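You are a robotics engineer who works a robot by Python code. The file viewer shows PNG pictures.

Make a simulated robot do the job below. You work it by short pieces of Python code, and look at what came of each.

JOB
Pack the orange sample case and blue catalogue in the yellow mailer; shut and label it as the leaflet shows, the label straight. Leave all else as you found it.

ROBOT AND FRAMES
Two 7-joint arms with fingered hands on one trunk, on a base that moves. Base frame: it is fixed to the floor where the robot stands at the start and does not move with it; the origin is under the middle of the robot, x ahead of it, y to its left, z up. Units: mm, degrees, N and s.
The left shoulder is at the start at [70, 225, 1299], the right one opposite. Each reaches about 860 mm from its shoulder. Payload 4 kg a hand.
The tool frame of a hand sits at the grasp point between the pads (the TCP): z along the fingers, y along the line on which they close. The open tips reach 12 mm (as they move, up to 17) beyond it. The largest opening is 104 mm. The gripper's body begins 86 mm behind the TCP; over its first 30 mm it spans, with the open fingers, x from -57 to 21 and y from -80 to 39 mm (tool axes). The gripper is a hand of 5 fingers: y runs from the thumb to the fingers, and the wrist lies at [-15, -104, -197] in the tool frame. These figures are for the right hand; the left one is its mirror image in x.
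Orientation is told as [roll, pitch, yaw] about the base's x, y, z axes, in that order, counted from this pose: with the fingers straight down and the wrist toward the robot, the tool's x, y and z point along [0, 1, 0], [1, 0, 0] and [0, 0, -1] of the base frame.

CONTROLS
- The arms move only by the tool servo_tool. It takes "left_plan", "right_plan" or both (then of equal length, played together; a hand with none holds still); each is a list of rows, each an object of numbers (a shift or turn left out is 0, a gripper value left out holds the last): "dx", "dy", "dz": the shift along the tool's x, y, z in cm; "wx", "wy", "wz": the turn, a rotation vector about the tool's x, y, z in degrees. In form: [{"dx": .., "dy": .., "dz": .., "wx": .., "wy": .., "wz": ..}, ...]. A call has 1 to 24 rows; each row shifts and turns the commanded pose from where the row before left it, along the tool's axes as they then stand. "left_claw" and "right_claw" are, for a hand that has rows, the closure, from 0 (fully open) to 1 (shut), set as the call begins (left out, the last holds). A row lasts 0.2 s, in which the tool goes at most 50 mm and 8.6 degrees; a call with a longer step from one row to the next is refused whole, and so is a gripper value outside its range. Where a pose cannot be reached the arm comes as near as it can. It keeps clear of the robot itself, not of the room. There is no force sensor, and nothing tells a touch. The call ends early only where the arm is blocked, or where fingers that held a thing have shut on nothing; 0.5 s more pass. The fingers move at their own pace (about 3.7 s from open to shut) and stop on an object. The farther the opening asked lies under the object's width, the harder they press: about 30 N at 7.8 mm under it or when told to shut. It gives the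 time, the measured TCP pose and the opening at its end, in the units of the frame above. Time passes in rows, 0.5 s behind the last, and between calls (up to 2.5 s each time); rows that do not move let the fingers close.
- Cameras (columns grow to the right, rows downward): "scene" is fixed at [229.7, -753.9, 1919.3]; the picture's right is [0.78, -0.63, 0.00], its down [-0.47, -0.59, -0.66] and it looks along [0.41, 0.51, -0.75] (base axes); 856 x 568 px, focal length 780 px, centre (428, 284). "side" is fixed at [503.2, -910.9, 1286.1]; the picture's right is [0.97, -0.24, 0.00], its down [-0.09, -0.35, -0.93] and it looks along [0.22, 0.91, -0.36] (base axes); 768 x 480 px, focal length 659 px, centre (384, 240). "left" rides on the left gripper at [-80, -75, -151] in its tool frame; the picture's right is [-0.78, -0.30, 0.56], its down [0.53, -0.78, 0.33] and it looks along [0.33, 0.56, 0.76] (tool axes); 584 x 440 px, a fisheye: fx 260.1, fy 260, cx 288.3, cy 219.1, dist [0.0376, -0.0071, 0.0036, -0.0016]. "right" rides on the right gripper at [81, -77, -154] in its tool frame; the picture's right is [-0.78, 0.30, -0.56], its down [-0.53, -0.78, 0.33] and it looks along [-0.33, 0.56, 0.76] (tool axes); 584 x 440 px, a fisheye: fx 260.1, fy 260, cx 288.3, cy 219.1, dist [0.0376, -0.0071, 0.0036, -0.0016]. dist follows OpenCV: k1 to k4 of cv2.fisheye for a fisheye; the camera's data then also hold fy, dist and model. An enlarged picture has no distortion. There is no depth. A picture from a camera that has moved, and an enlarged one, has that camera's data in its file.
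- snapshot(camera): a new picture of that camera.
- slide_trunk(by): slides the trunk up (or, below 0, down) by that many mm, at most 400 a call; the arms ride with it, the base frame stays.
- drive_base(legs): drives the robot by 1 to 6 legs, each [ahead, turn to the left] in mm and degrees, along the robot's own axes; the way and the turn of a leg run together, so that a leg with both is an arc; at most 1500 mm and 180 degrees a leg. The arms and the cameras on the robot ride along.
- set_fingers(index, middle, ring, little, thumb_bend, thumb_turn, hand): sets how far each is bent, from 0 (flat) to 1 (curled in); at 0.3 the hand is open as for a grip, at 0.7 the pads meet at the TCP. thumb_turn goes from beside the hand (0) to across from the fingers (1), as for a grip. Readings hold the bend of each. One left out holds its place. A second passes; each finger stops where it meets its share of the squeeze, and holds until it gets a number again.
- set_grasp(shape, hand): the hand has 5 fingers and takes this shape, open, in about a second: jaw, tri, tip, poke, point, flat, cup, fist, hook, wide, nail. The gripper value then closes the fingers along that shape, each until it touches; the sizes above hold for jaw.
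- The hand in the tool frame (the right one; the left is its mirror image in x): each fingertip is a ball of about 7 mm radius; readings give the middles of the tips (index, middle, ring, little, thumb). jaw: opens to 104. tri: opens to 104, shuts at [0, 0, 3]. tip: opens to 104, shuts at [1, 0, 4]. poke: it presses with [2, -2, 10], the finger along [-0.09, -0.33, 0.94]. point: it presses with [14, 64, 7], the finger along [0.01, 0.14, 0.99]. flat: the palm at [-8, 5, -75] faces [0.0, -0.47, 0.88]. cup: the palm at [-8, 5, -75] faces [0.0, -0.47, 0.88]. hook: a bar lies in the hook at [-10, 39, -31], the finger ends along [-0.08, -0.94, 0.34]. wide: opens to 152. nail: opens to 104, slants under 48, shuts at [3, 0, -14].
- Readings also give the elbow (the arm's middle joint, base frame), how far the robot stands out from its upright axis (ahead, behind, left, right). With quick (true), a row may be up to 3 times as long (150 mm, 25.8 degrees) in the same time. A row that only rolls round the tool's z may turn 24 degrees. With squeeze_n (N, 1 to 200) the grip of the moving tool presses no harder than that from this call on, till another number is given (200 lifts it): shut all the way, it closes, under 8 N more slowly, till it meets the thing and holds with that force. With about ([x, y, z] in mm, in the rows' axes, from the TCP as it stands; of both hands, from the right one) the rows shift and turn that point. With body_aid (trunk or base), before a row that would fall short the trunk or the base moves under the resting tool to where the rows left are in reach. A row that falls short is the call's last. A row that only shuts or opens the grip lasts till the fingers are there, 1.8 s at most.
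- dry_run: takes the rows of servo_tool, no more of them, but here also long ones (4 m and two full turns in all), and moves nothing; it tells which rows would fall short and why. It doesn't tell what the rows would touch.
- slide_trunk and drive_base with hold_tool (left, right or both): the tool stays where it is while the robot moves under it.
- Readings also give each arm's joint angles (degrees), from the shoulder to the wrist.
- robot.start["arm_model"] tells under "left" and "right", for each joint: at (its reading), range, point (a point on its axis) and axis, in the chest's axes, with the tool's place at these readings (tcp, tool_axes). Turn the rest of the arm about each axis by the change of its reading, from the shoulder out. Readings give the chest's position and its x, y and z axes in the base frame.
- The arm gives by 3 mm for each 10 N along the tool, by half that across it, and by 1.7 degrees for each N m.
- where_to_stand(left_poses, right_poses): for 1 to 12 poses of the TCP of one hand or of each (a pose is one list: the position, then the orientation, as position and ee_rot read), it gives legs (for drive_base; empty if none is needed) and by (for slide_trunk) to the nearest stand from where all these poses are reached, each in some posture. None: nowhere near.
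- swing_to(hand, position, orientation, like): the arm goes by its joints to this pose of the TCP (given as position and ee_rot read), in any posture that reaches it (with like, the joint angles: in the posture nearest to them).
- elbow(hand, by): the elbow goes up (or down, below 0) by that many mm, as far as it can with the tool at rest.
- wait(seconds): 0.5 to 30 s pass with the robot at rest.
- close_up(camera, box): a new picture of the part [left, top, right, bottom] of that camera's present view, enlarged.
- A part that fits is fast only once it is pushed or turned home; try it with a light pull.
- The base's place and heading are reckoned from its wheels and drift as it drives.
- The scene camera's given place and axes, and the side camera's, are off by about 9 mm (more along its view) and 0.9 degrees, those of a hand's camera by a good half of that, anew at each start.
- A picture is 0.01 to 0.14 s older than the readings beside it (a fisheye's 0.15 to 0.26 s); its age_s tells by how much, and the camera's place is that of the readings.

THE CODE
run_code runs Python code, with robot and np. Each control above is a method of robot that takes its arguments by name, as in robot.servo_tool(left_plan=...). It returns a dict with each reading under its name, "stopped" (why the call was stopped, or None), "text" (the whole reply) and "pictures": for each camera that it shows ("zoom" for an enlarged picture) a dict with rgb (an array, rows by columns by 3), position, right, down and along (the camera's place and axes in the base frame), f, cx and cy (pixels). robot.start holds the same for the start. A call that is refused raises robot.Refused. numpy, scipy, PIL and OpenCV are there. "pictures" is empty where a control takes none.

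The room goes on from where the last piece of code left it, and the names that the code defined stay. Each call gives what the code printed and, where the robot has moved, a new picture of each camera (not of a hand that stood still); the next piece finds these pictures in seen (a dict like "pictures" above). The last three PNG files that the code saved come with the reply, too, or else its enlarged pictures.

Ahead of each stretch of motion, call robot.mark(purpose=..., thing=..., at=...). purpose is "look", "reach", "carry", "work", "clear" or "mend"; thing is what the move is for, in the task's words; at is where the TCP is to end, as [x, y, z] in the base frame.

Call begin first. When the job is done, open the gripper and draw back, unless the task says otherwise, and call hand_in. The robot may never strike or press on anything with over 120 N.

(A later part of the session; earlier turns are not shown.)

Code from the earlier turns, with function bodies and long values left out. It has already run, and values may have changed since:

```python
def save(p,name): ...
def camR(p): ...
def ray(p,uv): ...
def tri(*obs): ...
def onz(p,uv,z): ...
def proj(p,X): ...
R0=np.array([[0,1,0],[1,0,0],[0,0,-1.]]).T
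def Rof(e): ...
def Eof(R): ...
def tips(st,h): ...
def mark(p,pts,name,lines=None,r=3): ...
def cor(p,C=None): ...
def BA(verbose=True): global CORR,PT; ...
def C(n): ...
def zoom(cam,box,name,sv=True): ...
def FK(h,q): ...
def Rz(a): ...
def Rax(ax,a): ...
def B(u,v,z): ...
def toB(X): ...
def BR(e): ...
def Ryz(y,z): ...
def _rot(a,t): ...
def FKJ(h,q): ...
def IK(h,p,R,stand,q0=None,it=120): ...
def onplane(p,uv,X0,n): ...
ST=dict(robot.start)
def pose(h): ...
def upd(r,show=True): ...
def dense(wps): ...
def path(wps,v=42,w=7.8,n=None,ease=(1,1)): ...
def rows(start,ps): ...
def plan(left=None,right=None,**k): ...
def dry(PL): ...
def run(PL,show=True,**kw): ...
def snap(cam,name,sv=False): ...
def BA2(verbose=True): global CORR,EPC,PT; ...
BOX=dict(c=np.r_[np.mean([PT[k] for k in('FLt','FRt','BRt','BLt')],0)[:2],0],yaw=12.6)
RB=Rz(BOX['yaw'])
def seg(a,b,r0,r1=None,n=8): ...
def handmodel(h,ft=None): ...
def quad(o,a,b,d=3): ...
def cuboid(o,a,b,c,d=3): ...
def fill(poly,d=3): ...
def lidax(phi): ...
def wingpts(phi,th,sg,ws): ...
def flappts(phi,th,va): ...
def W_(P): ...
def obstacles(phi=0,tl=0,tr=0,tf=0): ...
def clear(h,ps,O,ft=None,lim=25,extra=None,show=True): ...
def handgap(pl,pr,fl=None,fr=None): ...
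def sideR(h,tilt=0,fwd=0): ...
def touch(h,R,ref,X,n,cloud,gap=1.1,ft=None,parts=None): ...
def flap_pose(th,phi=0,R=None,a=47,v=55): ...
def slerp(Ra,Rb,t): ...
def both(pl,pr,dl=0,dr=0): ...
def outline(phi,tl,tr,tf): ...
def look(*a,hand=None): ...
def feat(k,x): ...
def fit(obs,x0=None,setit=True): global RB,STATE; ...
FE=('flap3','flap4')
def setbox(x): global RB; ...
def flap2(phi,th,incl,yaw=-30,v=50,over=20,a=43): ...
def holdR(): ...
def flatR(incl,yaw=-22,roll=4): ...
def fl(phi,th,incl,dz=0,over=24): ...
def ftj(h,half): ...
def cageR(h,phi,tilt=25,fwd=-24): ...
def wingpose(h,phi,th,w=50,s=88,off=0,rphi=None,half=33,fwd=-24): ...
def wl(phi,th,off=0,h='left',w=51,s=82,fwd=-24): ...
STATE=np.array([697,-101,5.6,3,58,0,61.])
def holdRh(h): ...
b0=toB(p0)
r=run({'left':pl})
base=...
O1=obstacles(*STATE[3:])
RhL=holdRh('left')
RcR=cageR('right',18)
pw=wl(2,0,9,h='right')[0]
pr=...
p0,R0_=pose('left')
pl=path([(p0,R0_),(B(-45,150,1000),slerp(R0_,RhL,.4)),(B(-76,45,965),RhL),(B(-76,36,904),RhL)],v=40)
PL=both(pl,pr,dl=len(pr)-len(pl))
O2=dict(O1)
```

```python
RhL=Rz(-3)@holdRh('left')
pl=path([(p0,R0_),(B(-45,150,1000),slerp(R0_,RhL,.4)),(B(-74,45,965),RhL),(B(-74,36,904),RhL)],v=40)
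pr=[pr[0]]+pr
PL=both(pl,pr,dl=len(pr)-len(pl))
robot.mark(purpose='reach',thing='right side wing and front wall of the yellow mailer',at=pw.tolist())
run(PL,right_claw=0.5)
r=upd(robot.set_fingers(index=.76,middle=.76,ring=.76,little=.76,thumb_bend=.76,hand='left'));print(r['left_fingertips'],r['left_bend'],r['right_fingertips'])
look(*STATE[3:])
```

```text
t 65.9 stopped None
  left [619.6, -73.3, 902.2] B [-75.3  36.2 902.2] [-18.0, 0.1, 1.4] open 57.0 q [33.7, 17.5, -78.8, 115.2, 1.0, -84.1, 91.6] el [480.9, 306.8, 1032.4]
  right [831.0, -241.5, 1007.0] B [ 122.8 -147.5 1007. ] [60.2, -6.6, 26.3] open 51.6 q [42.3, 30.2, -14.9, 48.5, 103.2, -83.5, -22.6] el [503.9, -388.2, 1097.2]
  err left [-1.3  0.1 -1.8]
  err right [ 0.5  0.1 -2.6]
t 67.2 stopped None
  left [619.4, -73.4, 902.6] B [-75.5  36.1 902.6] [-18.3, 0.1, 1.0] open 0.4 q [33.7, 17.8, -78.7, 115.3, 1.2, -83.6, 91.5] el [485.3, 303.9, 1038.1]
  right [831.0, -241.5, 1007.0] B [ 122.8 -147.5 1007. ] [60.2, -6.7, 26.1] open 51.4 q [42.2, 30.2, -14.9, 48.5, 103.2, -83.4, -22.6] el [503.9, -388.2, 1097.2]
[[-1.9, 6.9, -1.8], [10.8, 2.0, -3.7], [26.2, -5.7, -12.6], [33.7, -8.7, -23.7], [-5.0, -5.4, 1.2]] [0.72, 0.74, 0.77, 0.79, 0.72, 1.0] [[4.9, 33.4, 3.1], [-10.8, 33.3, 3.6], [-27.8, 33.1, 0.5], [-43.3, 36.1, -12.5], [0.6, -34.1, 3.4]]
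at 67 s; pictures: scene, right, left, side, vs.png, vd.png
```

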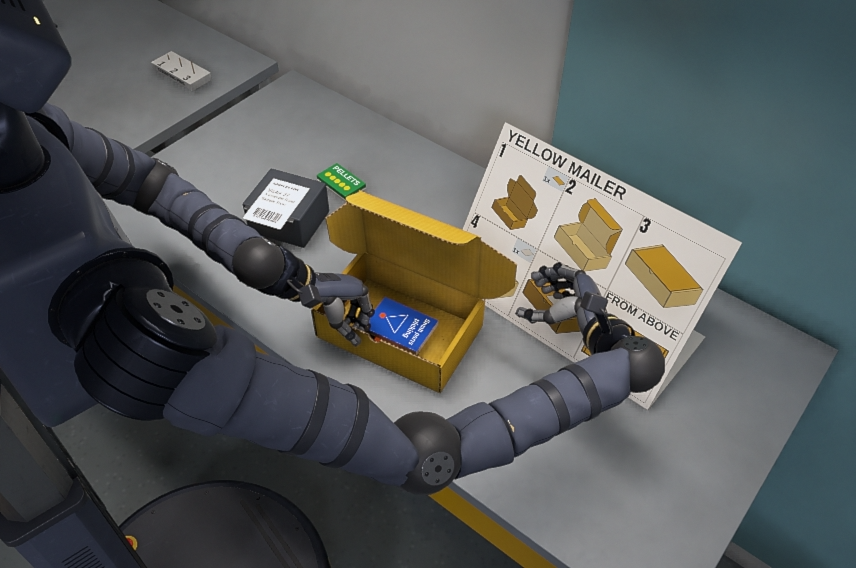

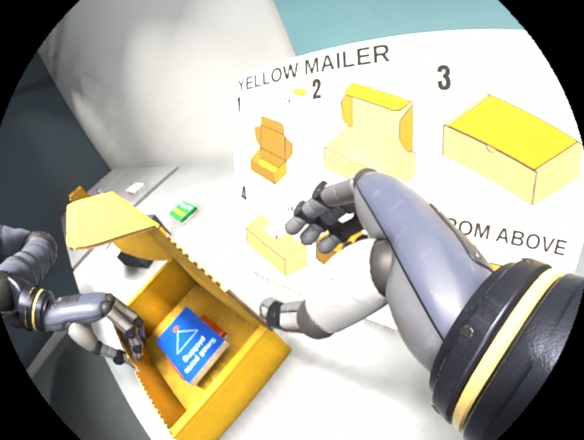

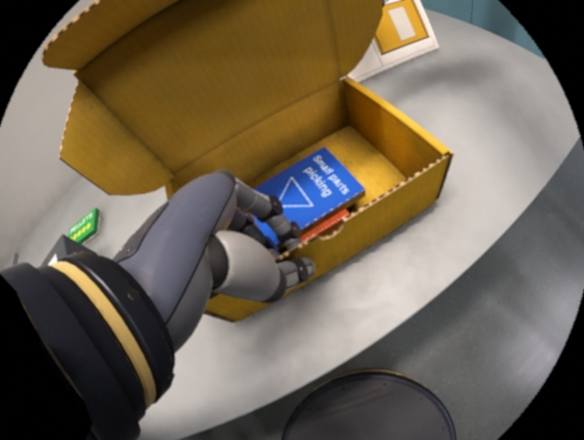

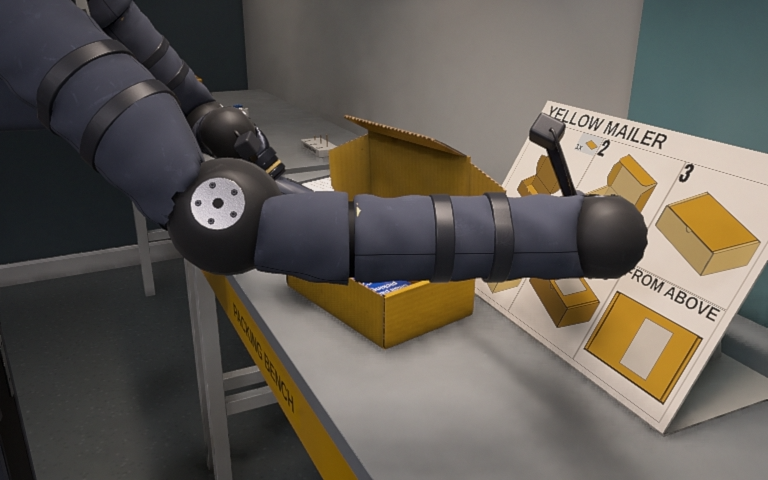

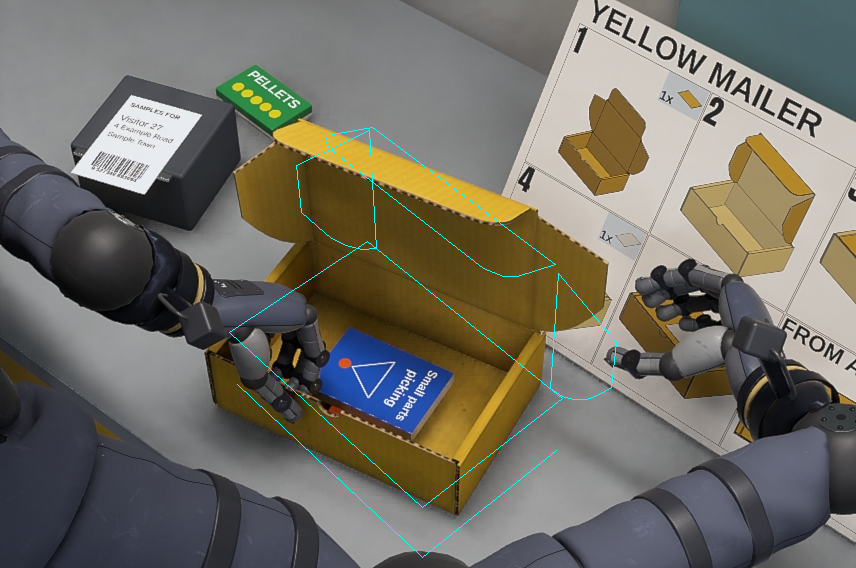

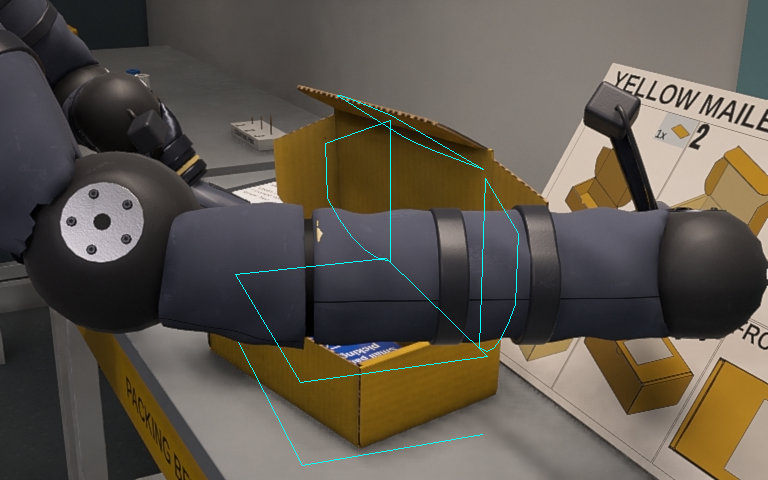

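```python
old=STATE.copy()
r=upd(robot.snapshot(camera='left'),False);print(ST['left_fingertips'],ST['left_bend'],ST['t'])
for n,a,b in[('FRt',(460,461),(360,367)),('FRb',(458,514),(360,445)),('lidTR',(537,208),(492,150)),('FLb',(216,404),(210,345)),('BRb',(541,384),(496,393)),('wingL',(232,172),(273,139))]: print(n,*tri((C('vs'),a),(C('vd'),b)))
fit([('FRt','vs',460,461),('FRb','vs',458,514),('BRt','vs',546,333),('FRt','vd',360,367),('FRb','vd',360,445),('FLt','vs',205,350),('BLt','vs',300,239),('lidTR','vd',492,150),('lidTR','vs',537,208),('wingR','vs',608,263),('wingL','vs',232,172),('wingL','vd',273,139),(FE,'vs',420,198),(FE,'vd',380,116)],x0=[690,-75,25,2,61,0,63])
look(*STATE[3:])
```

```text
[[-1.9, 6.9, -1.8], [10.8, 2.0, -3.7], [26.2, -5.7, -12.6], [33.7, -8.7, -23.7], [-5.0, -5.4, 1.2]] [0.72, 0.74, 0.77, 0.79, 0.72, 1.0] 67.2
FRt [ 679.8 -213.5  922.8] [0.1, 0.1]
FRb [ 678.1 -216.1  854.3] [1.5, 1.5]
lidTR [ 805.7 -148.4 1072.6] [0.2, 0.2]
FLb [583.5  -1.  856.1] [0.2, 0.2]
BRb [ 817.4 -158.1  855.2] [0.0, 0.0]
wingL [ 660.2   57.7 1041.7] [0.7, 0.7]
state [702.1 -75.8  23.5   3.4  55.6   2.   63.4] res [2.2 0.7 2.5 1.2 3.1 1.8 5.3 0.4 1.1 1.2 0.3 2.8 2.8 1.6]
at 67 s; pictures: vs.png, vd.png
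```

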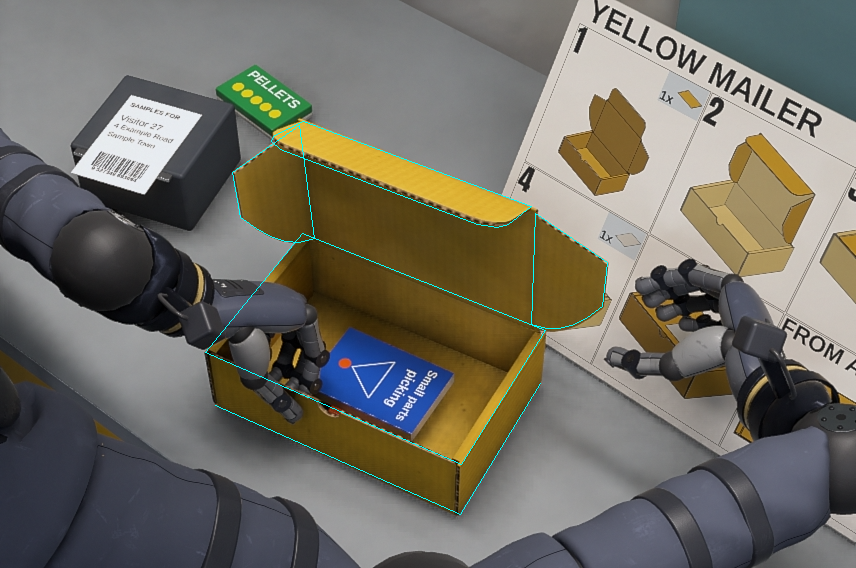

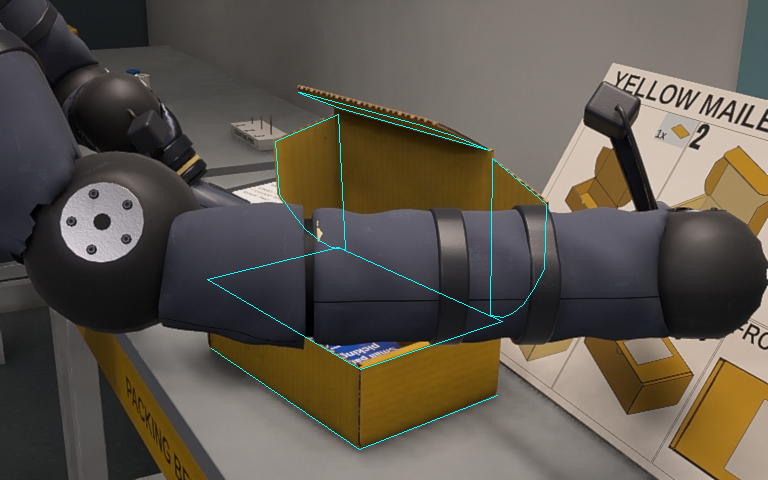

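```python
p0,R0_=pose('left');pb=toB(p0);Rb=RB.T@R0_
TGT=[695,-102,4.0];setbox(TGT);p1=B(*pb);R1=RB@Rb
robot.mark(purpose='mend',thing='yellow mailer',at=p1.tolist())
PL=plan(left=[(p1,R1)],v=18,w=5);PL['left']+=[(p1-[0,0,3],R1)];dry(PL)
run(PL);STATE[:3]=TGT
look(*STATE[3:])
```

```text
7 rows; every row is in reach
left fingertips at the last pose, as now bent (base frame): [[624.0, -75.0, 901.0], [624.0, -61.0, 900.0], [622.0, -43.0, 904.0], [622.0, -31.0, 913.0], [611.0, -75.0, 899.0]]
t 69.1 stopped None
  left [619.9, -71.6, 901.8] B [-72.8  35.6 901.8] [-17.5, -0.5, -17.9] open 0.4 q [39.9, 23.8, -80.9, 115.3, 13.2, -68.5, 77.1] el [500.8, 336.2, 1063.3]
  right [830.6, -241.4, 1007.2] B [ 125.5 -148.5 1007.2] [60.2, -6.7, 26.1] open 51.4 q [42.2, 30.3, -14.9, 48.7, 103.2, -83.4, -22.4] el [506.5, -390.4, 1097.4]
  err left [2.1 0.6 2.2]
at 69 s; pictures: scene, left, side, vs.png, vd.png
```

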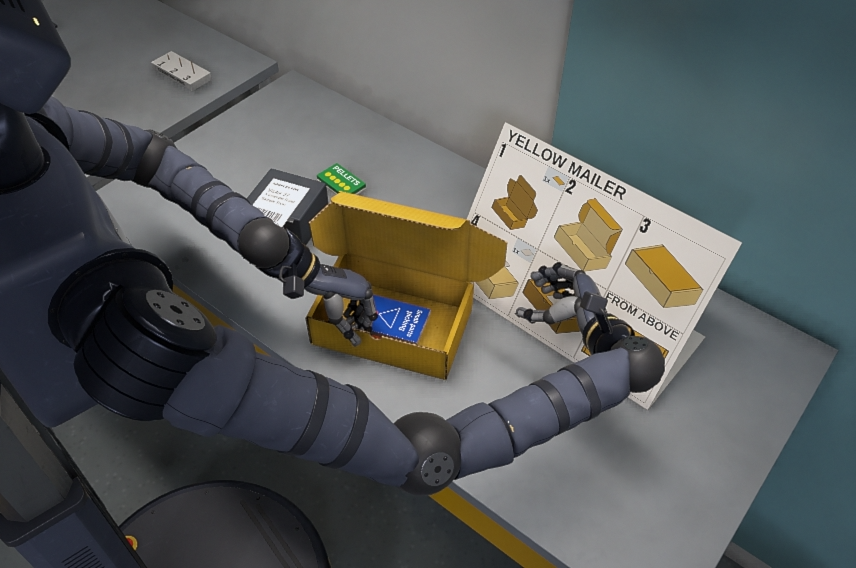

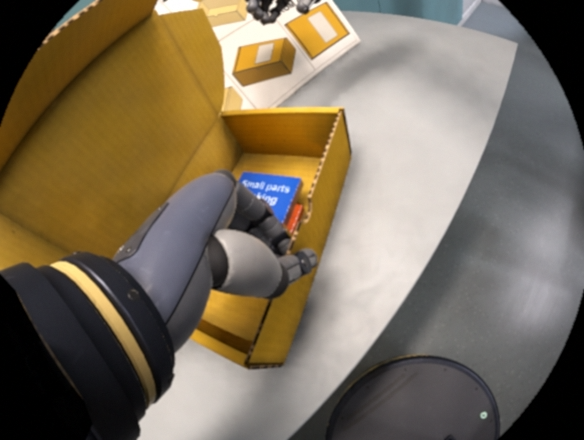

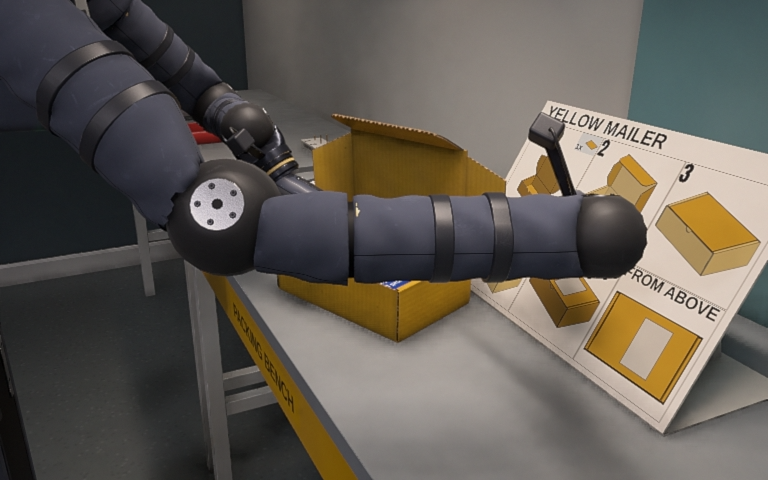

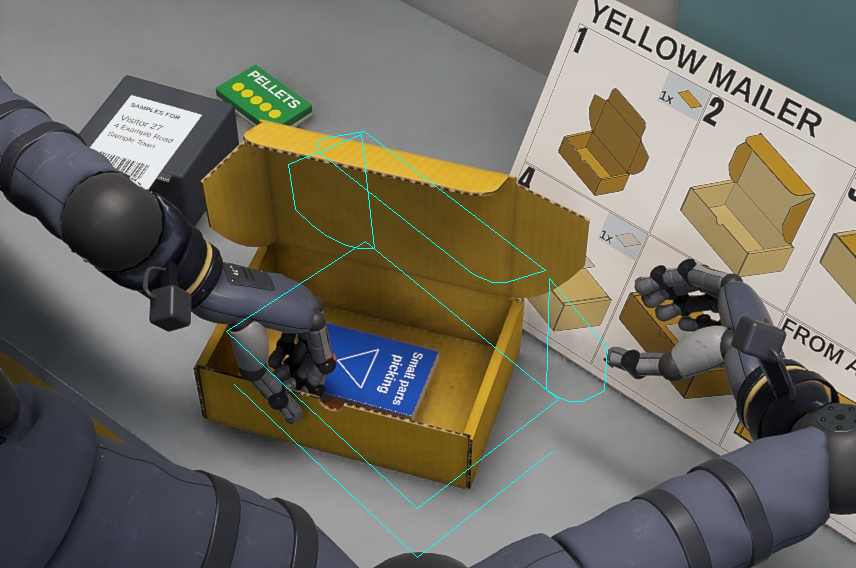

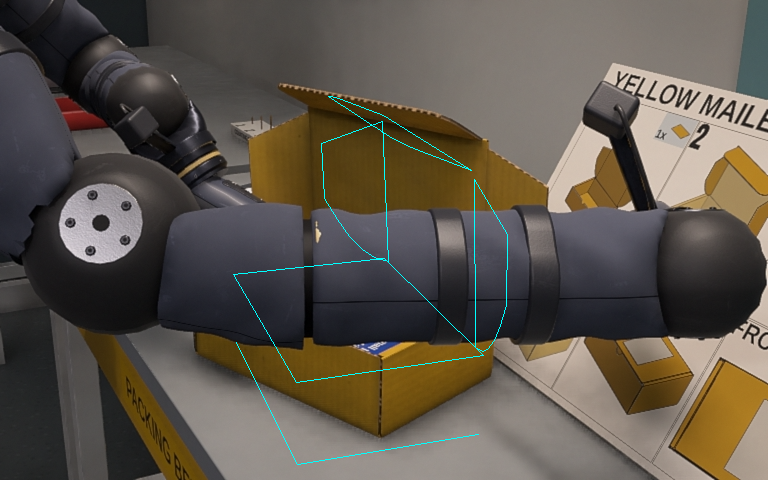

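```python
r=upd(robot.snapshot(camera='left'),False);print(ST['left_fingertips'],ST['left_bend'],ST['t'],ST['left_shape'])
fit([('FRt','vs',473,436),('FRb','vs',470,489),('BRt','vs',524,300),('FRt','vd',382,359),('FRb','vd',381,436),('FLt','vs',193,366),('FLb','vs',204,419),('lidTR','vd',488,140),('lidTR','vs',516,177),('wingR','vs',588,220),('wingL','vs',202,181),('wingL','vd',248,143),(FE,'vs',420,179),(FE,'vd',380,110)],x0=[690,-65,35,2,61,0,63])
print(toB(tips(ST,'left')))
zoom('left',[190,160,380,340],'w1');zoom('scene',[300,265,420,365],'w2');zoom('right',[20,230,220,420],'w3')
```

```text
[[-1.7, 6.6, -1.4], [9.5, -4.5, -6.9], [25.9, -4.6, -11.4], [37.1, -2.0, -19.9], [-9.6, -3.2, 2.3]] [0.72, 0.76, 0.76, 0.76, 0.73, 0.97] 69.1 fingers
state [698.9 -60.5  33.8   2.5  57.7   1.8  62.8] res [1.8 0.7 1.1 0.8 1.  1.  1.  0.7 1.8 0.6 0.6 2.7 4.4 2.4]
[[-68.7  28.7 903.7]
 [-65.9  45.1 905.5]
 [-52.6  55.7 904.8]
 [-40.7  61.9 909.6]
 [-81.5  31.  902.5]]
at 69 s; pictures: w1.png, w2.png, w3.png
```

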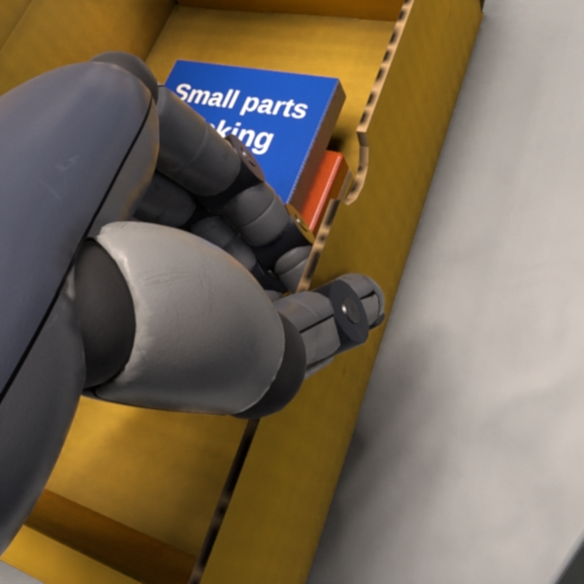

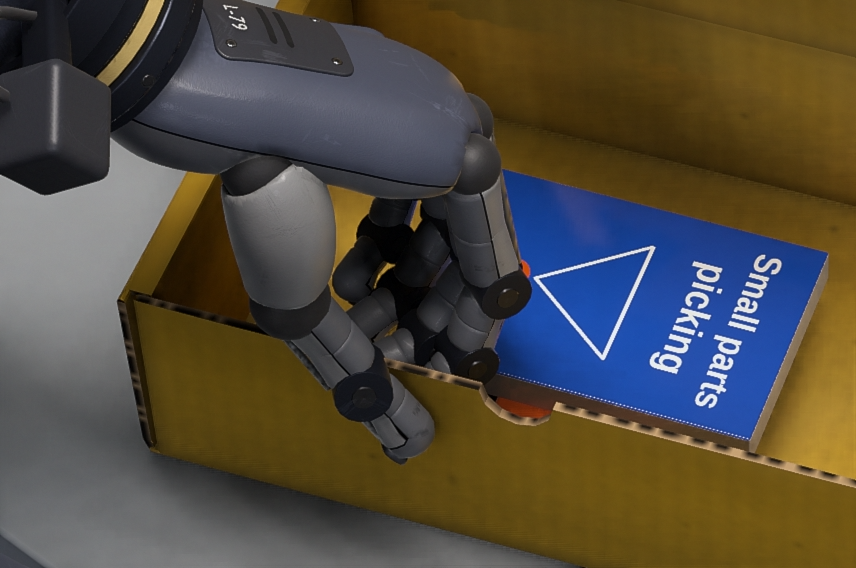

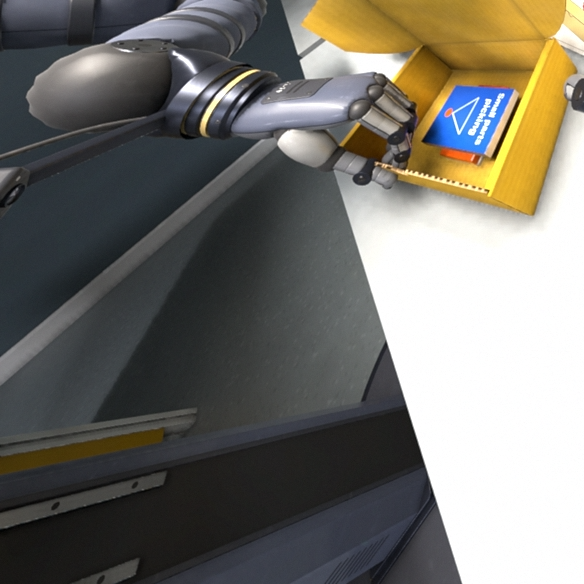

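```python
robot.mark(purpose='mend',thing='front wall of the yellow mailer',at=B(-75,35,902).tolist())
r=upd(robot.set_grasp(shape='jaw',hand='left'),False)
Rn=Rz(-10)@holdRh('left')
PL=plan(left=[(B(-75,35,903),Rn)],w=8.3,ease=(.5,.5));dry(PL)
run(PL,left_claw=0.8,show=False)
r=upd(robot.servo_tool(left_plan=[{'dx':0}],left_claw=1.0,squeeze_n=28));print(r['left_fingertips'])
look(*STATE[3:])
```

```text
6 rows; every row is in reach
left fingertips at the last pose, as now bent (base frame): [[668.0, -57.0, 901.0], [666.0, -42.0, 896.0], [659.0, -26.0, 894.0], [646.0, -9.0, 906.0], [563.0, -98.0, 901.0]]
  err left [-0.5  0.3  0.9]
t 73.7 stopped None
  left [616.6, -72.7, 903.5] B [-75.2  35.6 903.5] [-18.1, 0.2, 24.1] open 1.7 q [28.2, 8.4, -77.3, 111.4, -10.7, -101.5, 105.4] el [459.4, 251.5, 1014.7]
  right [831.1, -241.5, 1006.9] B [   9.3 -224.  1006.9] [60.2, -6.7, 26.1] open 51.4 q [42.2, 30.3, -14.9, 48.7, 103.2, -83.4, -22.4] el [504.0, -388.3, 1099.5]
[[-9.0, 8.0, 3.1], [7.2, 6.4, 4.3], [26.7, 3.6, -0.1], [41.7, 5.0, -12.8], [-3.0, -5.8, 1.9]]
at 74 s; pictures: scene, left, side, vs.png, vd.png
```

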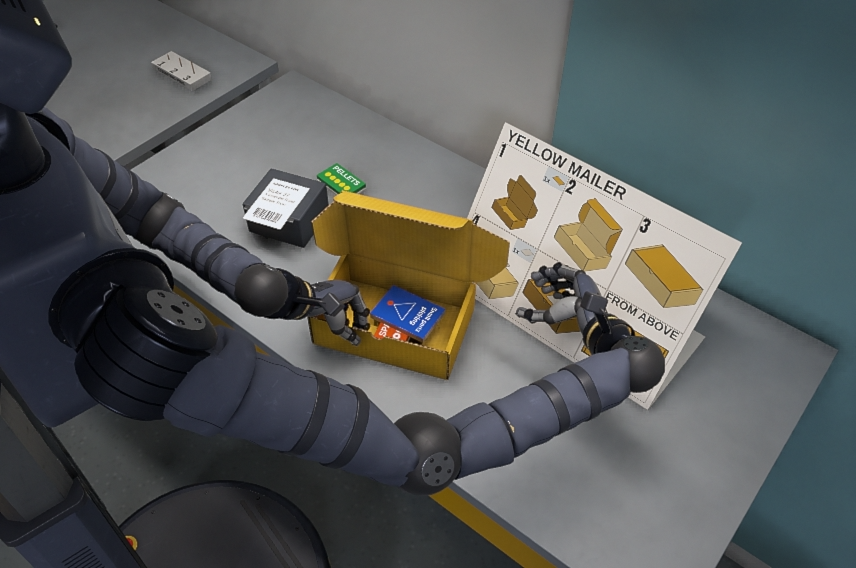

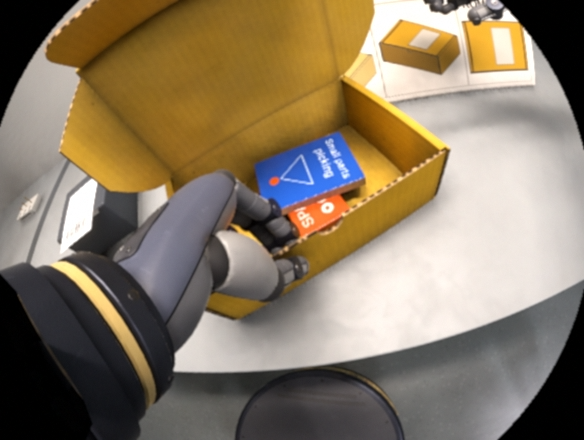

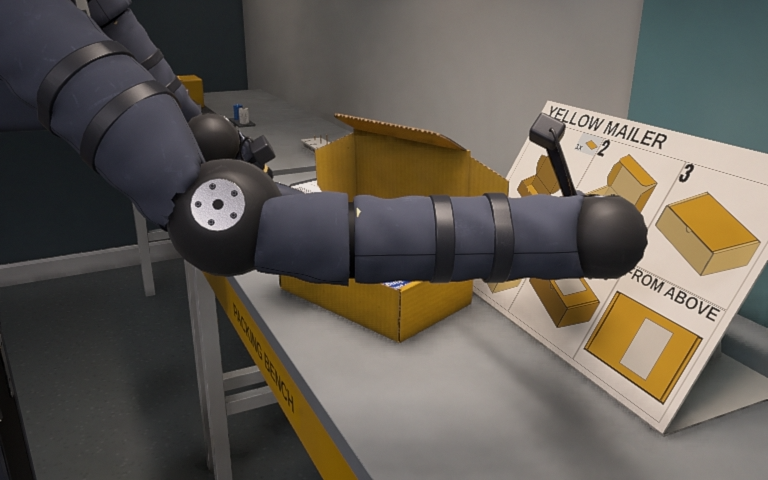

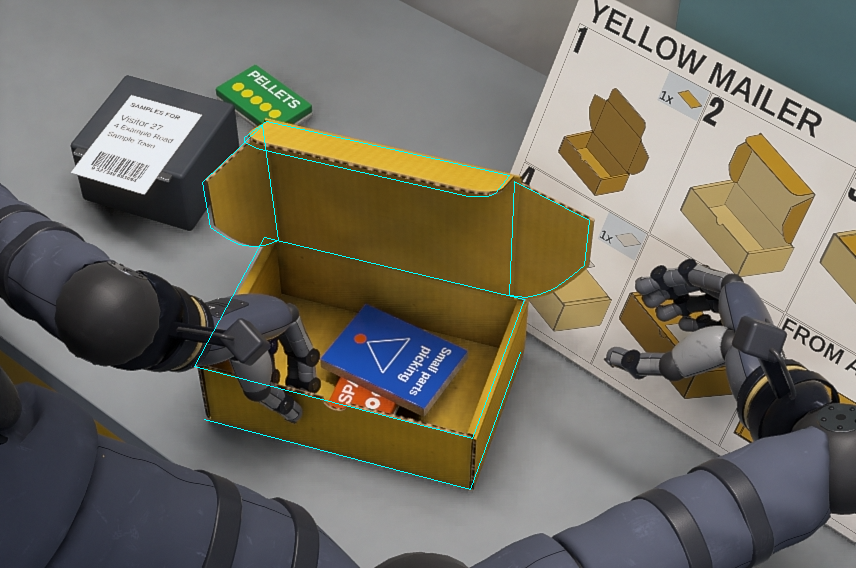

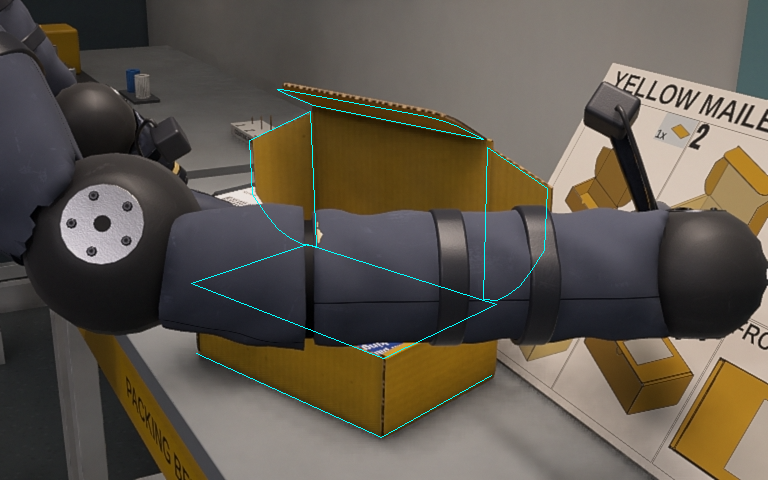

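```python
fit([('FRt','vs',475,436),('FRb','vs',472,489),('BRt','vs',528,301),('FRt','vd',384,359),('FRb','vd',383,436),('FLt','vs',197,366),('FLb','vs',208,419),('lidTR','vd',492,140),('lidTR','vs',520,177),('wingR','vs',593,221),('wingL','vs',206,179),('wingL','vd',252,142),(FE,'vs',420,178),(FE,'vd',380,108)])
print('catalogue',[toB(onz(C('vs'),uv,880)) for uv in[(362,304),(467,348),(426,410),(321,360)]],'case',[toB(onz(C('vs'),uv,870)) for uv in[(324,406),(339,378),(397,404)]])
p0,R0_=pose('left');pb=toB(p0);Rb=RB.T@R0_
TGT=[694,-102,5.0];setbox(TGT);p1=B(*pb);R1=RB@Rb
robot.mark(purpose='mend',thing='yellow mailer',at=p1.tolist())
PL=plan(left=[(p1,R1)],v=18,w=4.5)
r=run(PL);STATE[:3]=TGT;print(r['left_fingertips'])
look(*STATE[3:])
```

```text
state [701.1 -62.5  33.4   2.1  57.    2.   62.3] res [2.3 0.6 1.2 0.9 1.8 0.5 1.  0.5 1.5 0.1 0.5 2.2 3.1 2.2]
catalogue [array([ 62.8,  27.4, 880. ]), array([ 43.5, -76.2, 880. ]), array([-31.3, -63.4, 880. ]), array([ -8.3,  39.3, 880. ])] case [array([-47. ,  22.5, 870. ]), array([-14.7,  20.9, 870. ]), array([-25.7, -35.6, 870. ])]
t 75.8 stopped None
  left [614.2, -72.3, 903.5] B [-76.9  36.5 903.5] [-18.1, -0.3, -4.6] open 0.8 q [34.3, 19.9, -79.0, 116.6, 3.4, -79.6, 87.2] el [481.8, 317.5, 1038.9]
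  right [831.1, -241.6, 1006.9] B [ 124.4 -151.  1006.9] [60.2, -6.7, 26.1] open 51.7 q [42.2, 30.2, -14.9, 48.5, 103.2, -83.4, -22.5] el [505.5, -386.9, 1097.8]
  err left [-0.6 -1.5 -0. ]
[[-5.1, 7.7, 2.7], [8.4, 3.9, 4.2], [27.9, 0.2, -1.0], [41.7, 5.0, -12.8], [-3.0, -5.8, 1.9]]
at 76 s; pictures: scene, left, side, vs.png, vd.png
```

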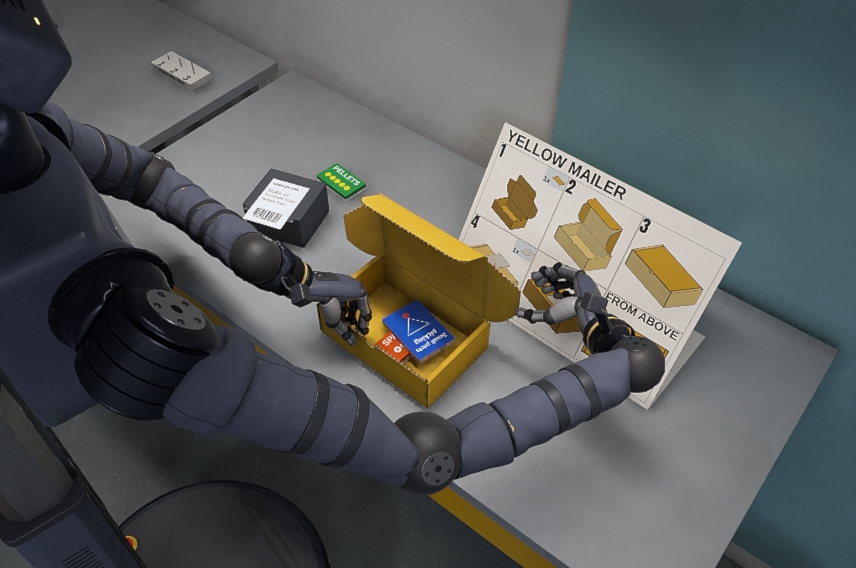

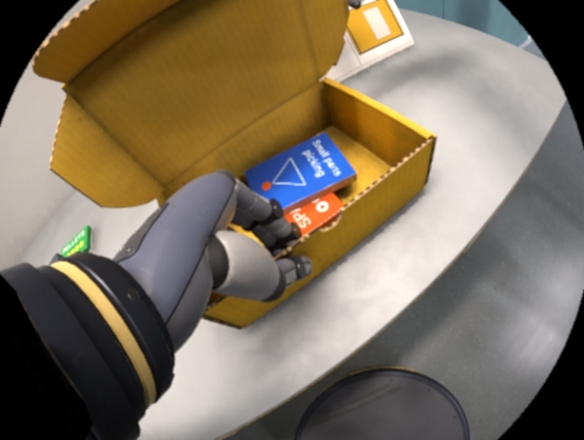

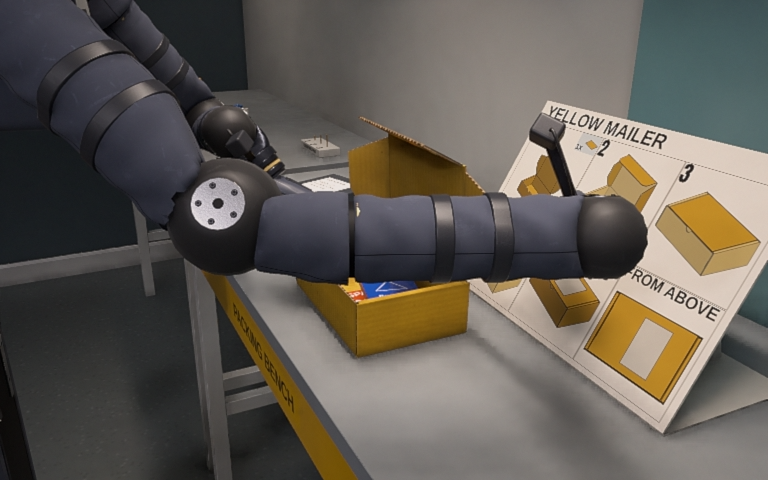

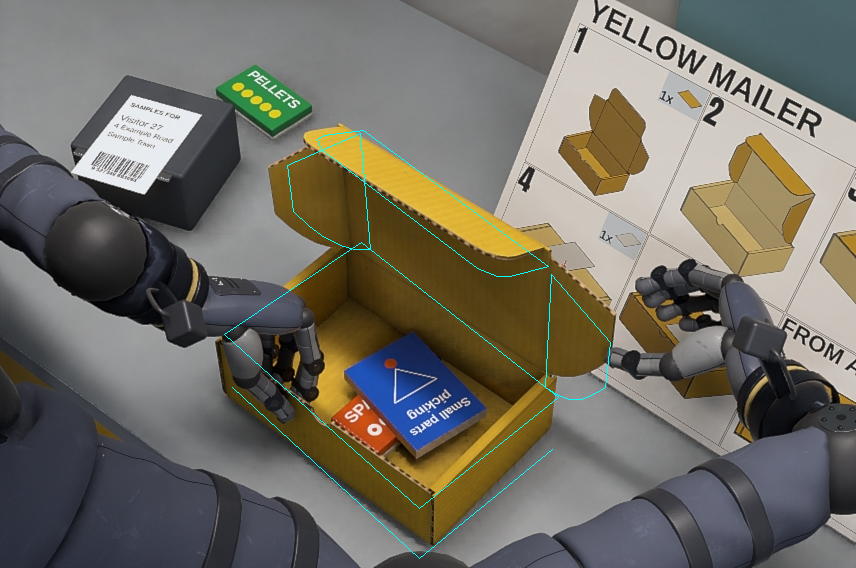

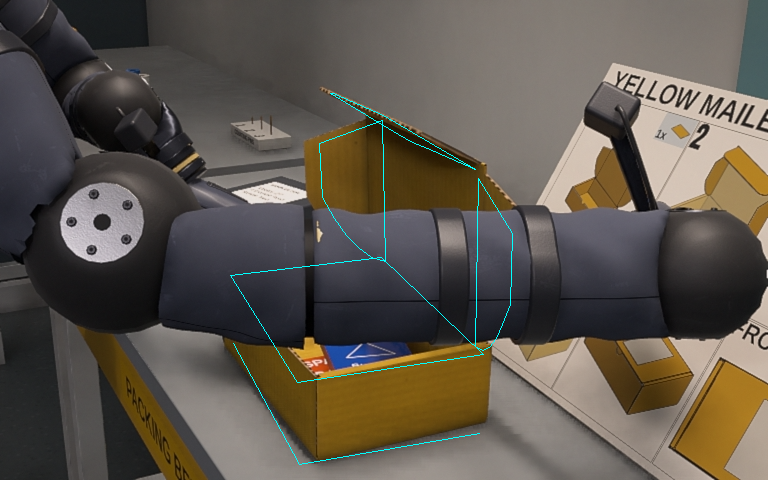

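```python
fit([('FRt','vs',434,494),('FRb','vs',434,545),('BRt','vs',556,377),('FRt','vd',316,377),('FRb','vd',318,459),('FLt','vs',218,338),('BRb','vd',486,422),('lidTR','vd',486,162),('lidTR','vs',551,249),('lidTL','vs',341,123),('wingR','vs',615,317),('wingL','vs',268,165),('wingL','vd',304,142),(FE,'vs',420,216),(FE,'vd',380,126)])
print(toB(tips(ST,'right')),wingpts(STATE[3],0,-1,[[51,82],[62,82]]))
print(toB(pose('right')[0]),toB(wl(2,0,5,h='right')[0]))
zoom('right',[180,200,360,400],'w1');look(*STATE[3:])
```

```text
state [697.1 -94.4  10.7   2.4  56.4   0.7  65.9] res [1.2 1.1 0.8 2.  1.1 1.3 1.2 1.6 1.  0.3 1.2 1.1 1.9 3.7 1.4]
[[ 134.6 -155.9 1013.5]
 [ 138.  -162.6  999.7]
 [ 142.3 -173.   986.6]
 [ 151.  -190.2  980. ]
 [  70.9 -175.4 1001.8]] [[  73.1 -157.  1003.4]
 [  73.1 -168.  1003.4]]
[ 104.3 -169.5 1006.9] [ 118.2 -147.6 1009.5]
at 76 s; pictures: w1.png, vs.png, vd.png
```

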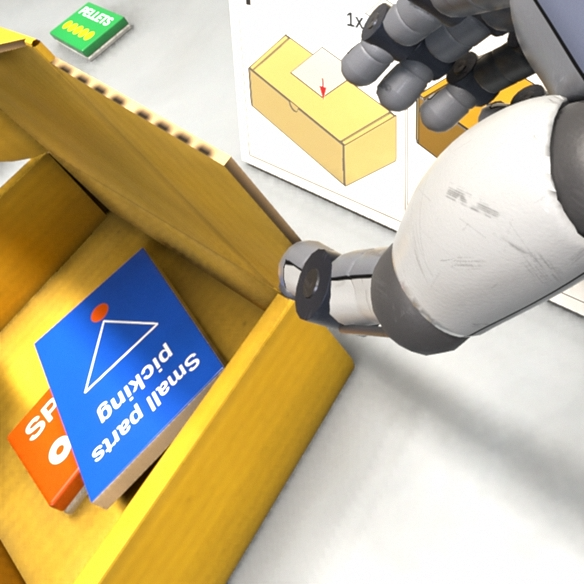

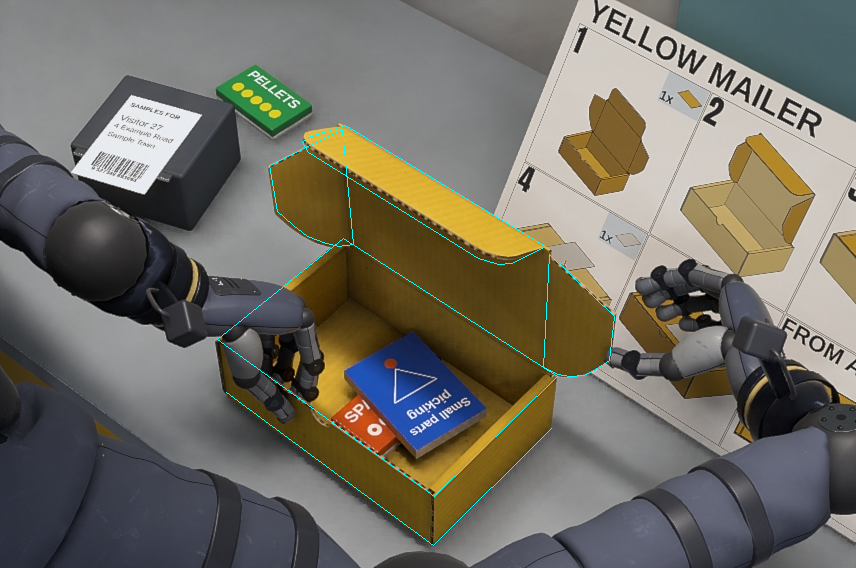

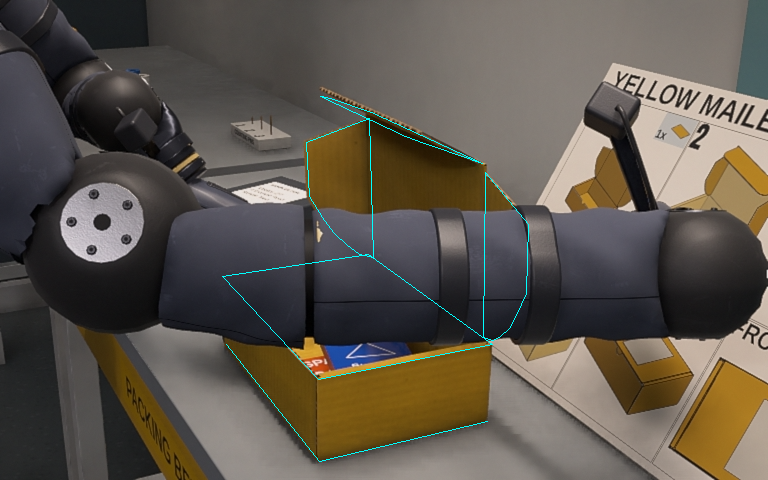

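```python
p0,R0_=pose('right');a=wl(2,0,5,h='right',w=50);pL,RL=pose('left')
pr=[(p0+RB@[4,-5,0],slerp(R0_,a[1],.2)),(p0+RB@[16,-3,1],slerp(R0_,a[1],.5)),(p0+RB@[17,12,2],slerp(R0_,a[1],.8)),a]
robot.mark(purpose='reach',thing='right side wing of the yellow mailer',at=a[0].tolist())
r=run(both([(pL-[0,0,2],RL),(pL-[0,0,4],RL)],pr));print(r['left_fingertips'],toB(tips(ST,'right')))
look(*STATE[3:])
```

```text
t 77.8 stopped None
  left [613.2, -71.6, 901.3] B [-78.3  38.  901.3] [-18.2, -0.3, -4.5] open 1.0 q [34.1, 20.0, -78.9, 116.4, 3.2, -79.4, 87.2] el [483.2, 317.4, 1036.8]
  right [839.0, -215.0, 1011.6] B [ 117.  -144.9 1011.6] [60.6, -6.7, 32.6] open 51.6 q [49.9, 25.5, -17.8, 37.3, 101.3, -88.7, -28.1] el [540.0, -363.5, 1118.1]
  err left [-1.   0.7  1.8]
  err right [-1.5  1.4  2.1]
[[-6.5, 7.3, 3.7], [9.4, 3.8, 2.8], [27.5, 1.2, 0.7], [41.7, 5.0, -12.8], [-3.0, -5.8, 1.9]] [[ 145.6 -127.9 1018.2]
 [ 149.7 -134.1 1004.4]
 [ 155.1 -143.8  991.2]
 [ 165.7 -159.9  984.4]
 [  84.5 -154.4 1006.5]]
at 78 s; pictures: scene, right, side, vs.png, vd.png
```

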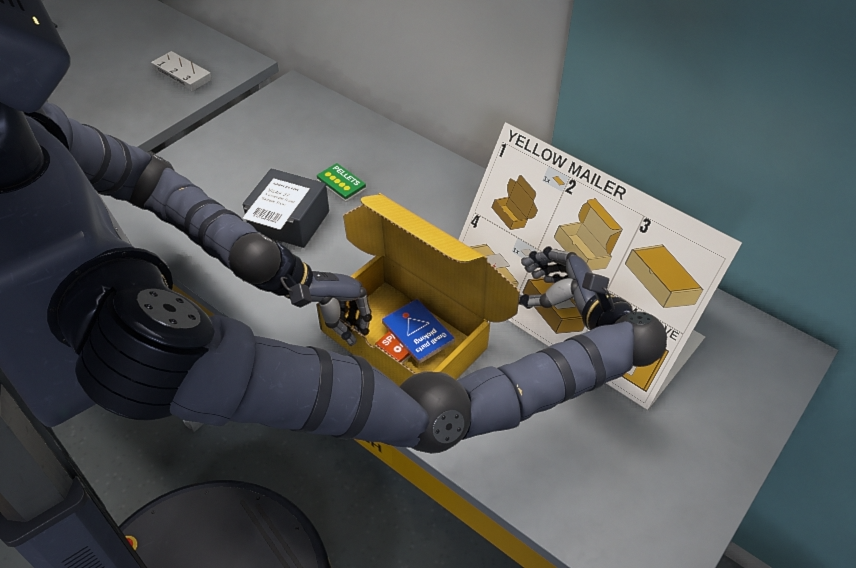

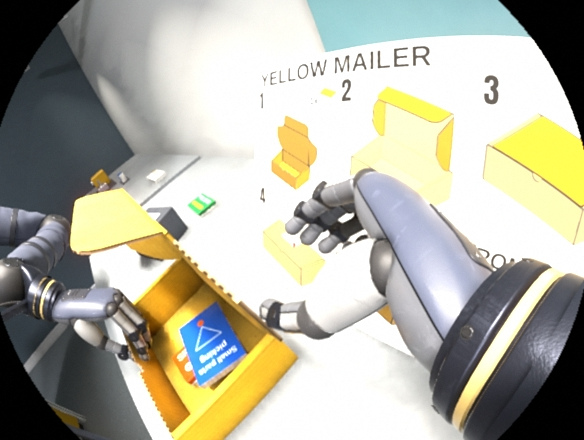

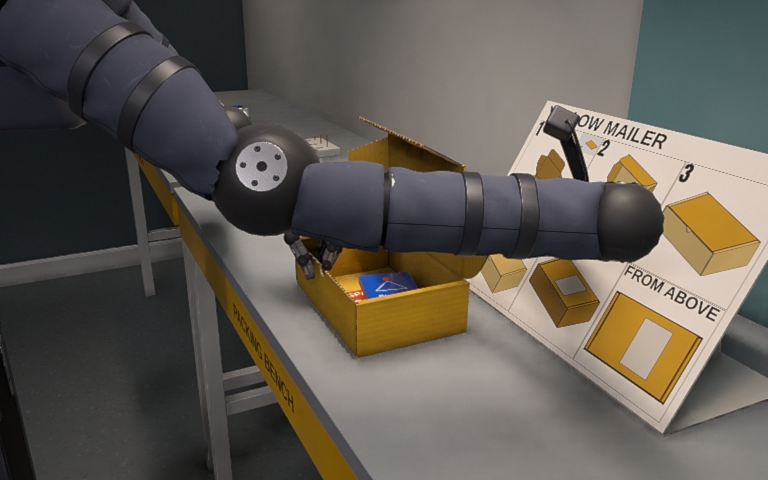

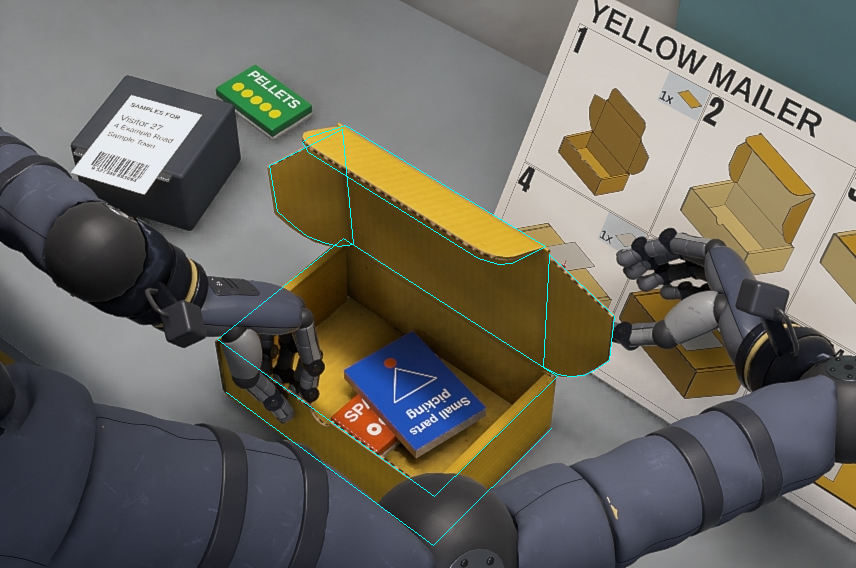

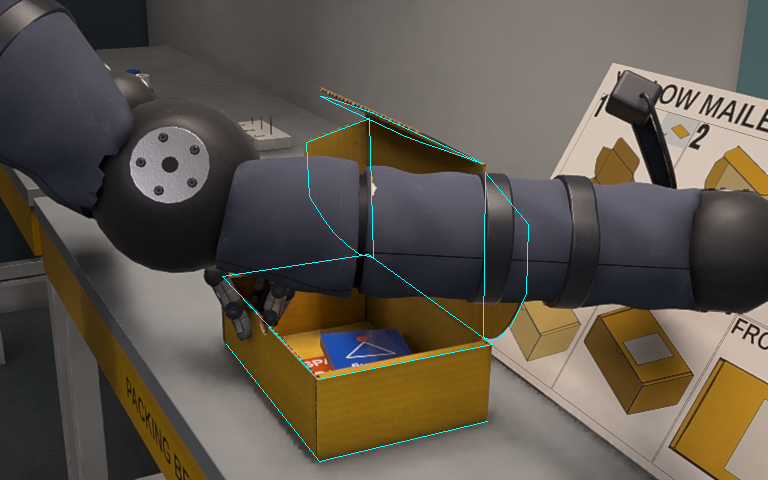

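```python
wr=lambda a,b,off=0,**k:wl(a,b,off,h='right',**k)
robot.mark(purpose='work',thing='right side wing of the yellow mailer',at=wr(7,118)[0].tolist())
pr=[wr(3,0,0),wr(7,6),wr(10,16),wr(11,28),wr(11,42),wr(10,56)]
r=run({'right':pr});print(r['left_fingertips'],toB(tips(ST,'right')))
look(10,58,56,63)
```

```text
t 79.5 stopped None
  left [613.6, -71.3, 902.8] B [-77.8  38.2 902.8] [-18.2, -0.2, -4.6] open 1.0 q [34.0, 19.9, -79.0, 116.5, 3.3, -79.4, 87.2] el [483.2, 317.4, 1036.8]
  right [779.3, -216.6, 998.6] B [  58.  -135.4  998.6] [59.8, -6.9, 32.6] open 52.5 q [33.6, 31.2, -13.3, 61.7, 103.8, -85.2, -20.1] el [470.0, -392.5, 1075.2]
  err right [ 2.1 -3.  -2.7]
[[-7.2, 6.6, 3.1], [9.4, 3.8, 2.8], [27.5, 1.2, 0.7], [41.7, 5.0, -12.8], [-1.4, -4.3, 2.2]] [[  86.6 -118.3 1005.3]
 [  90.8 -124.7  991.5]
 [  96.3 -134.6  978.5]
 [ 106.9 -150.8  972. ]
 [  26.2 -145.7  992.2]]
at 79 s; pictures: scene, right, side, vs.png, vd.png
```

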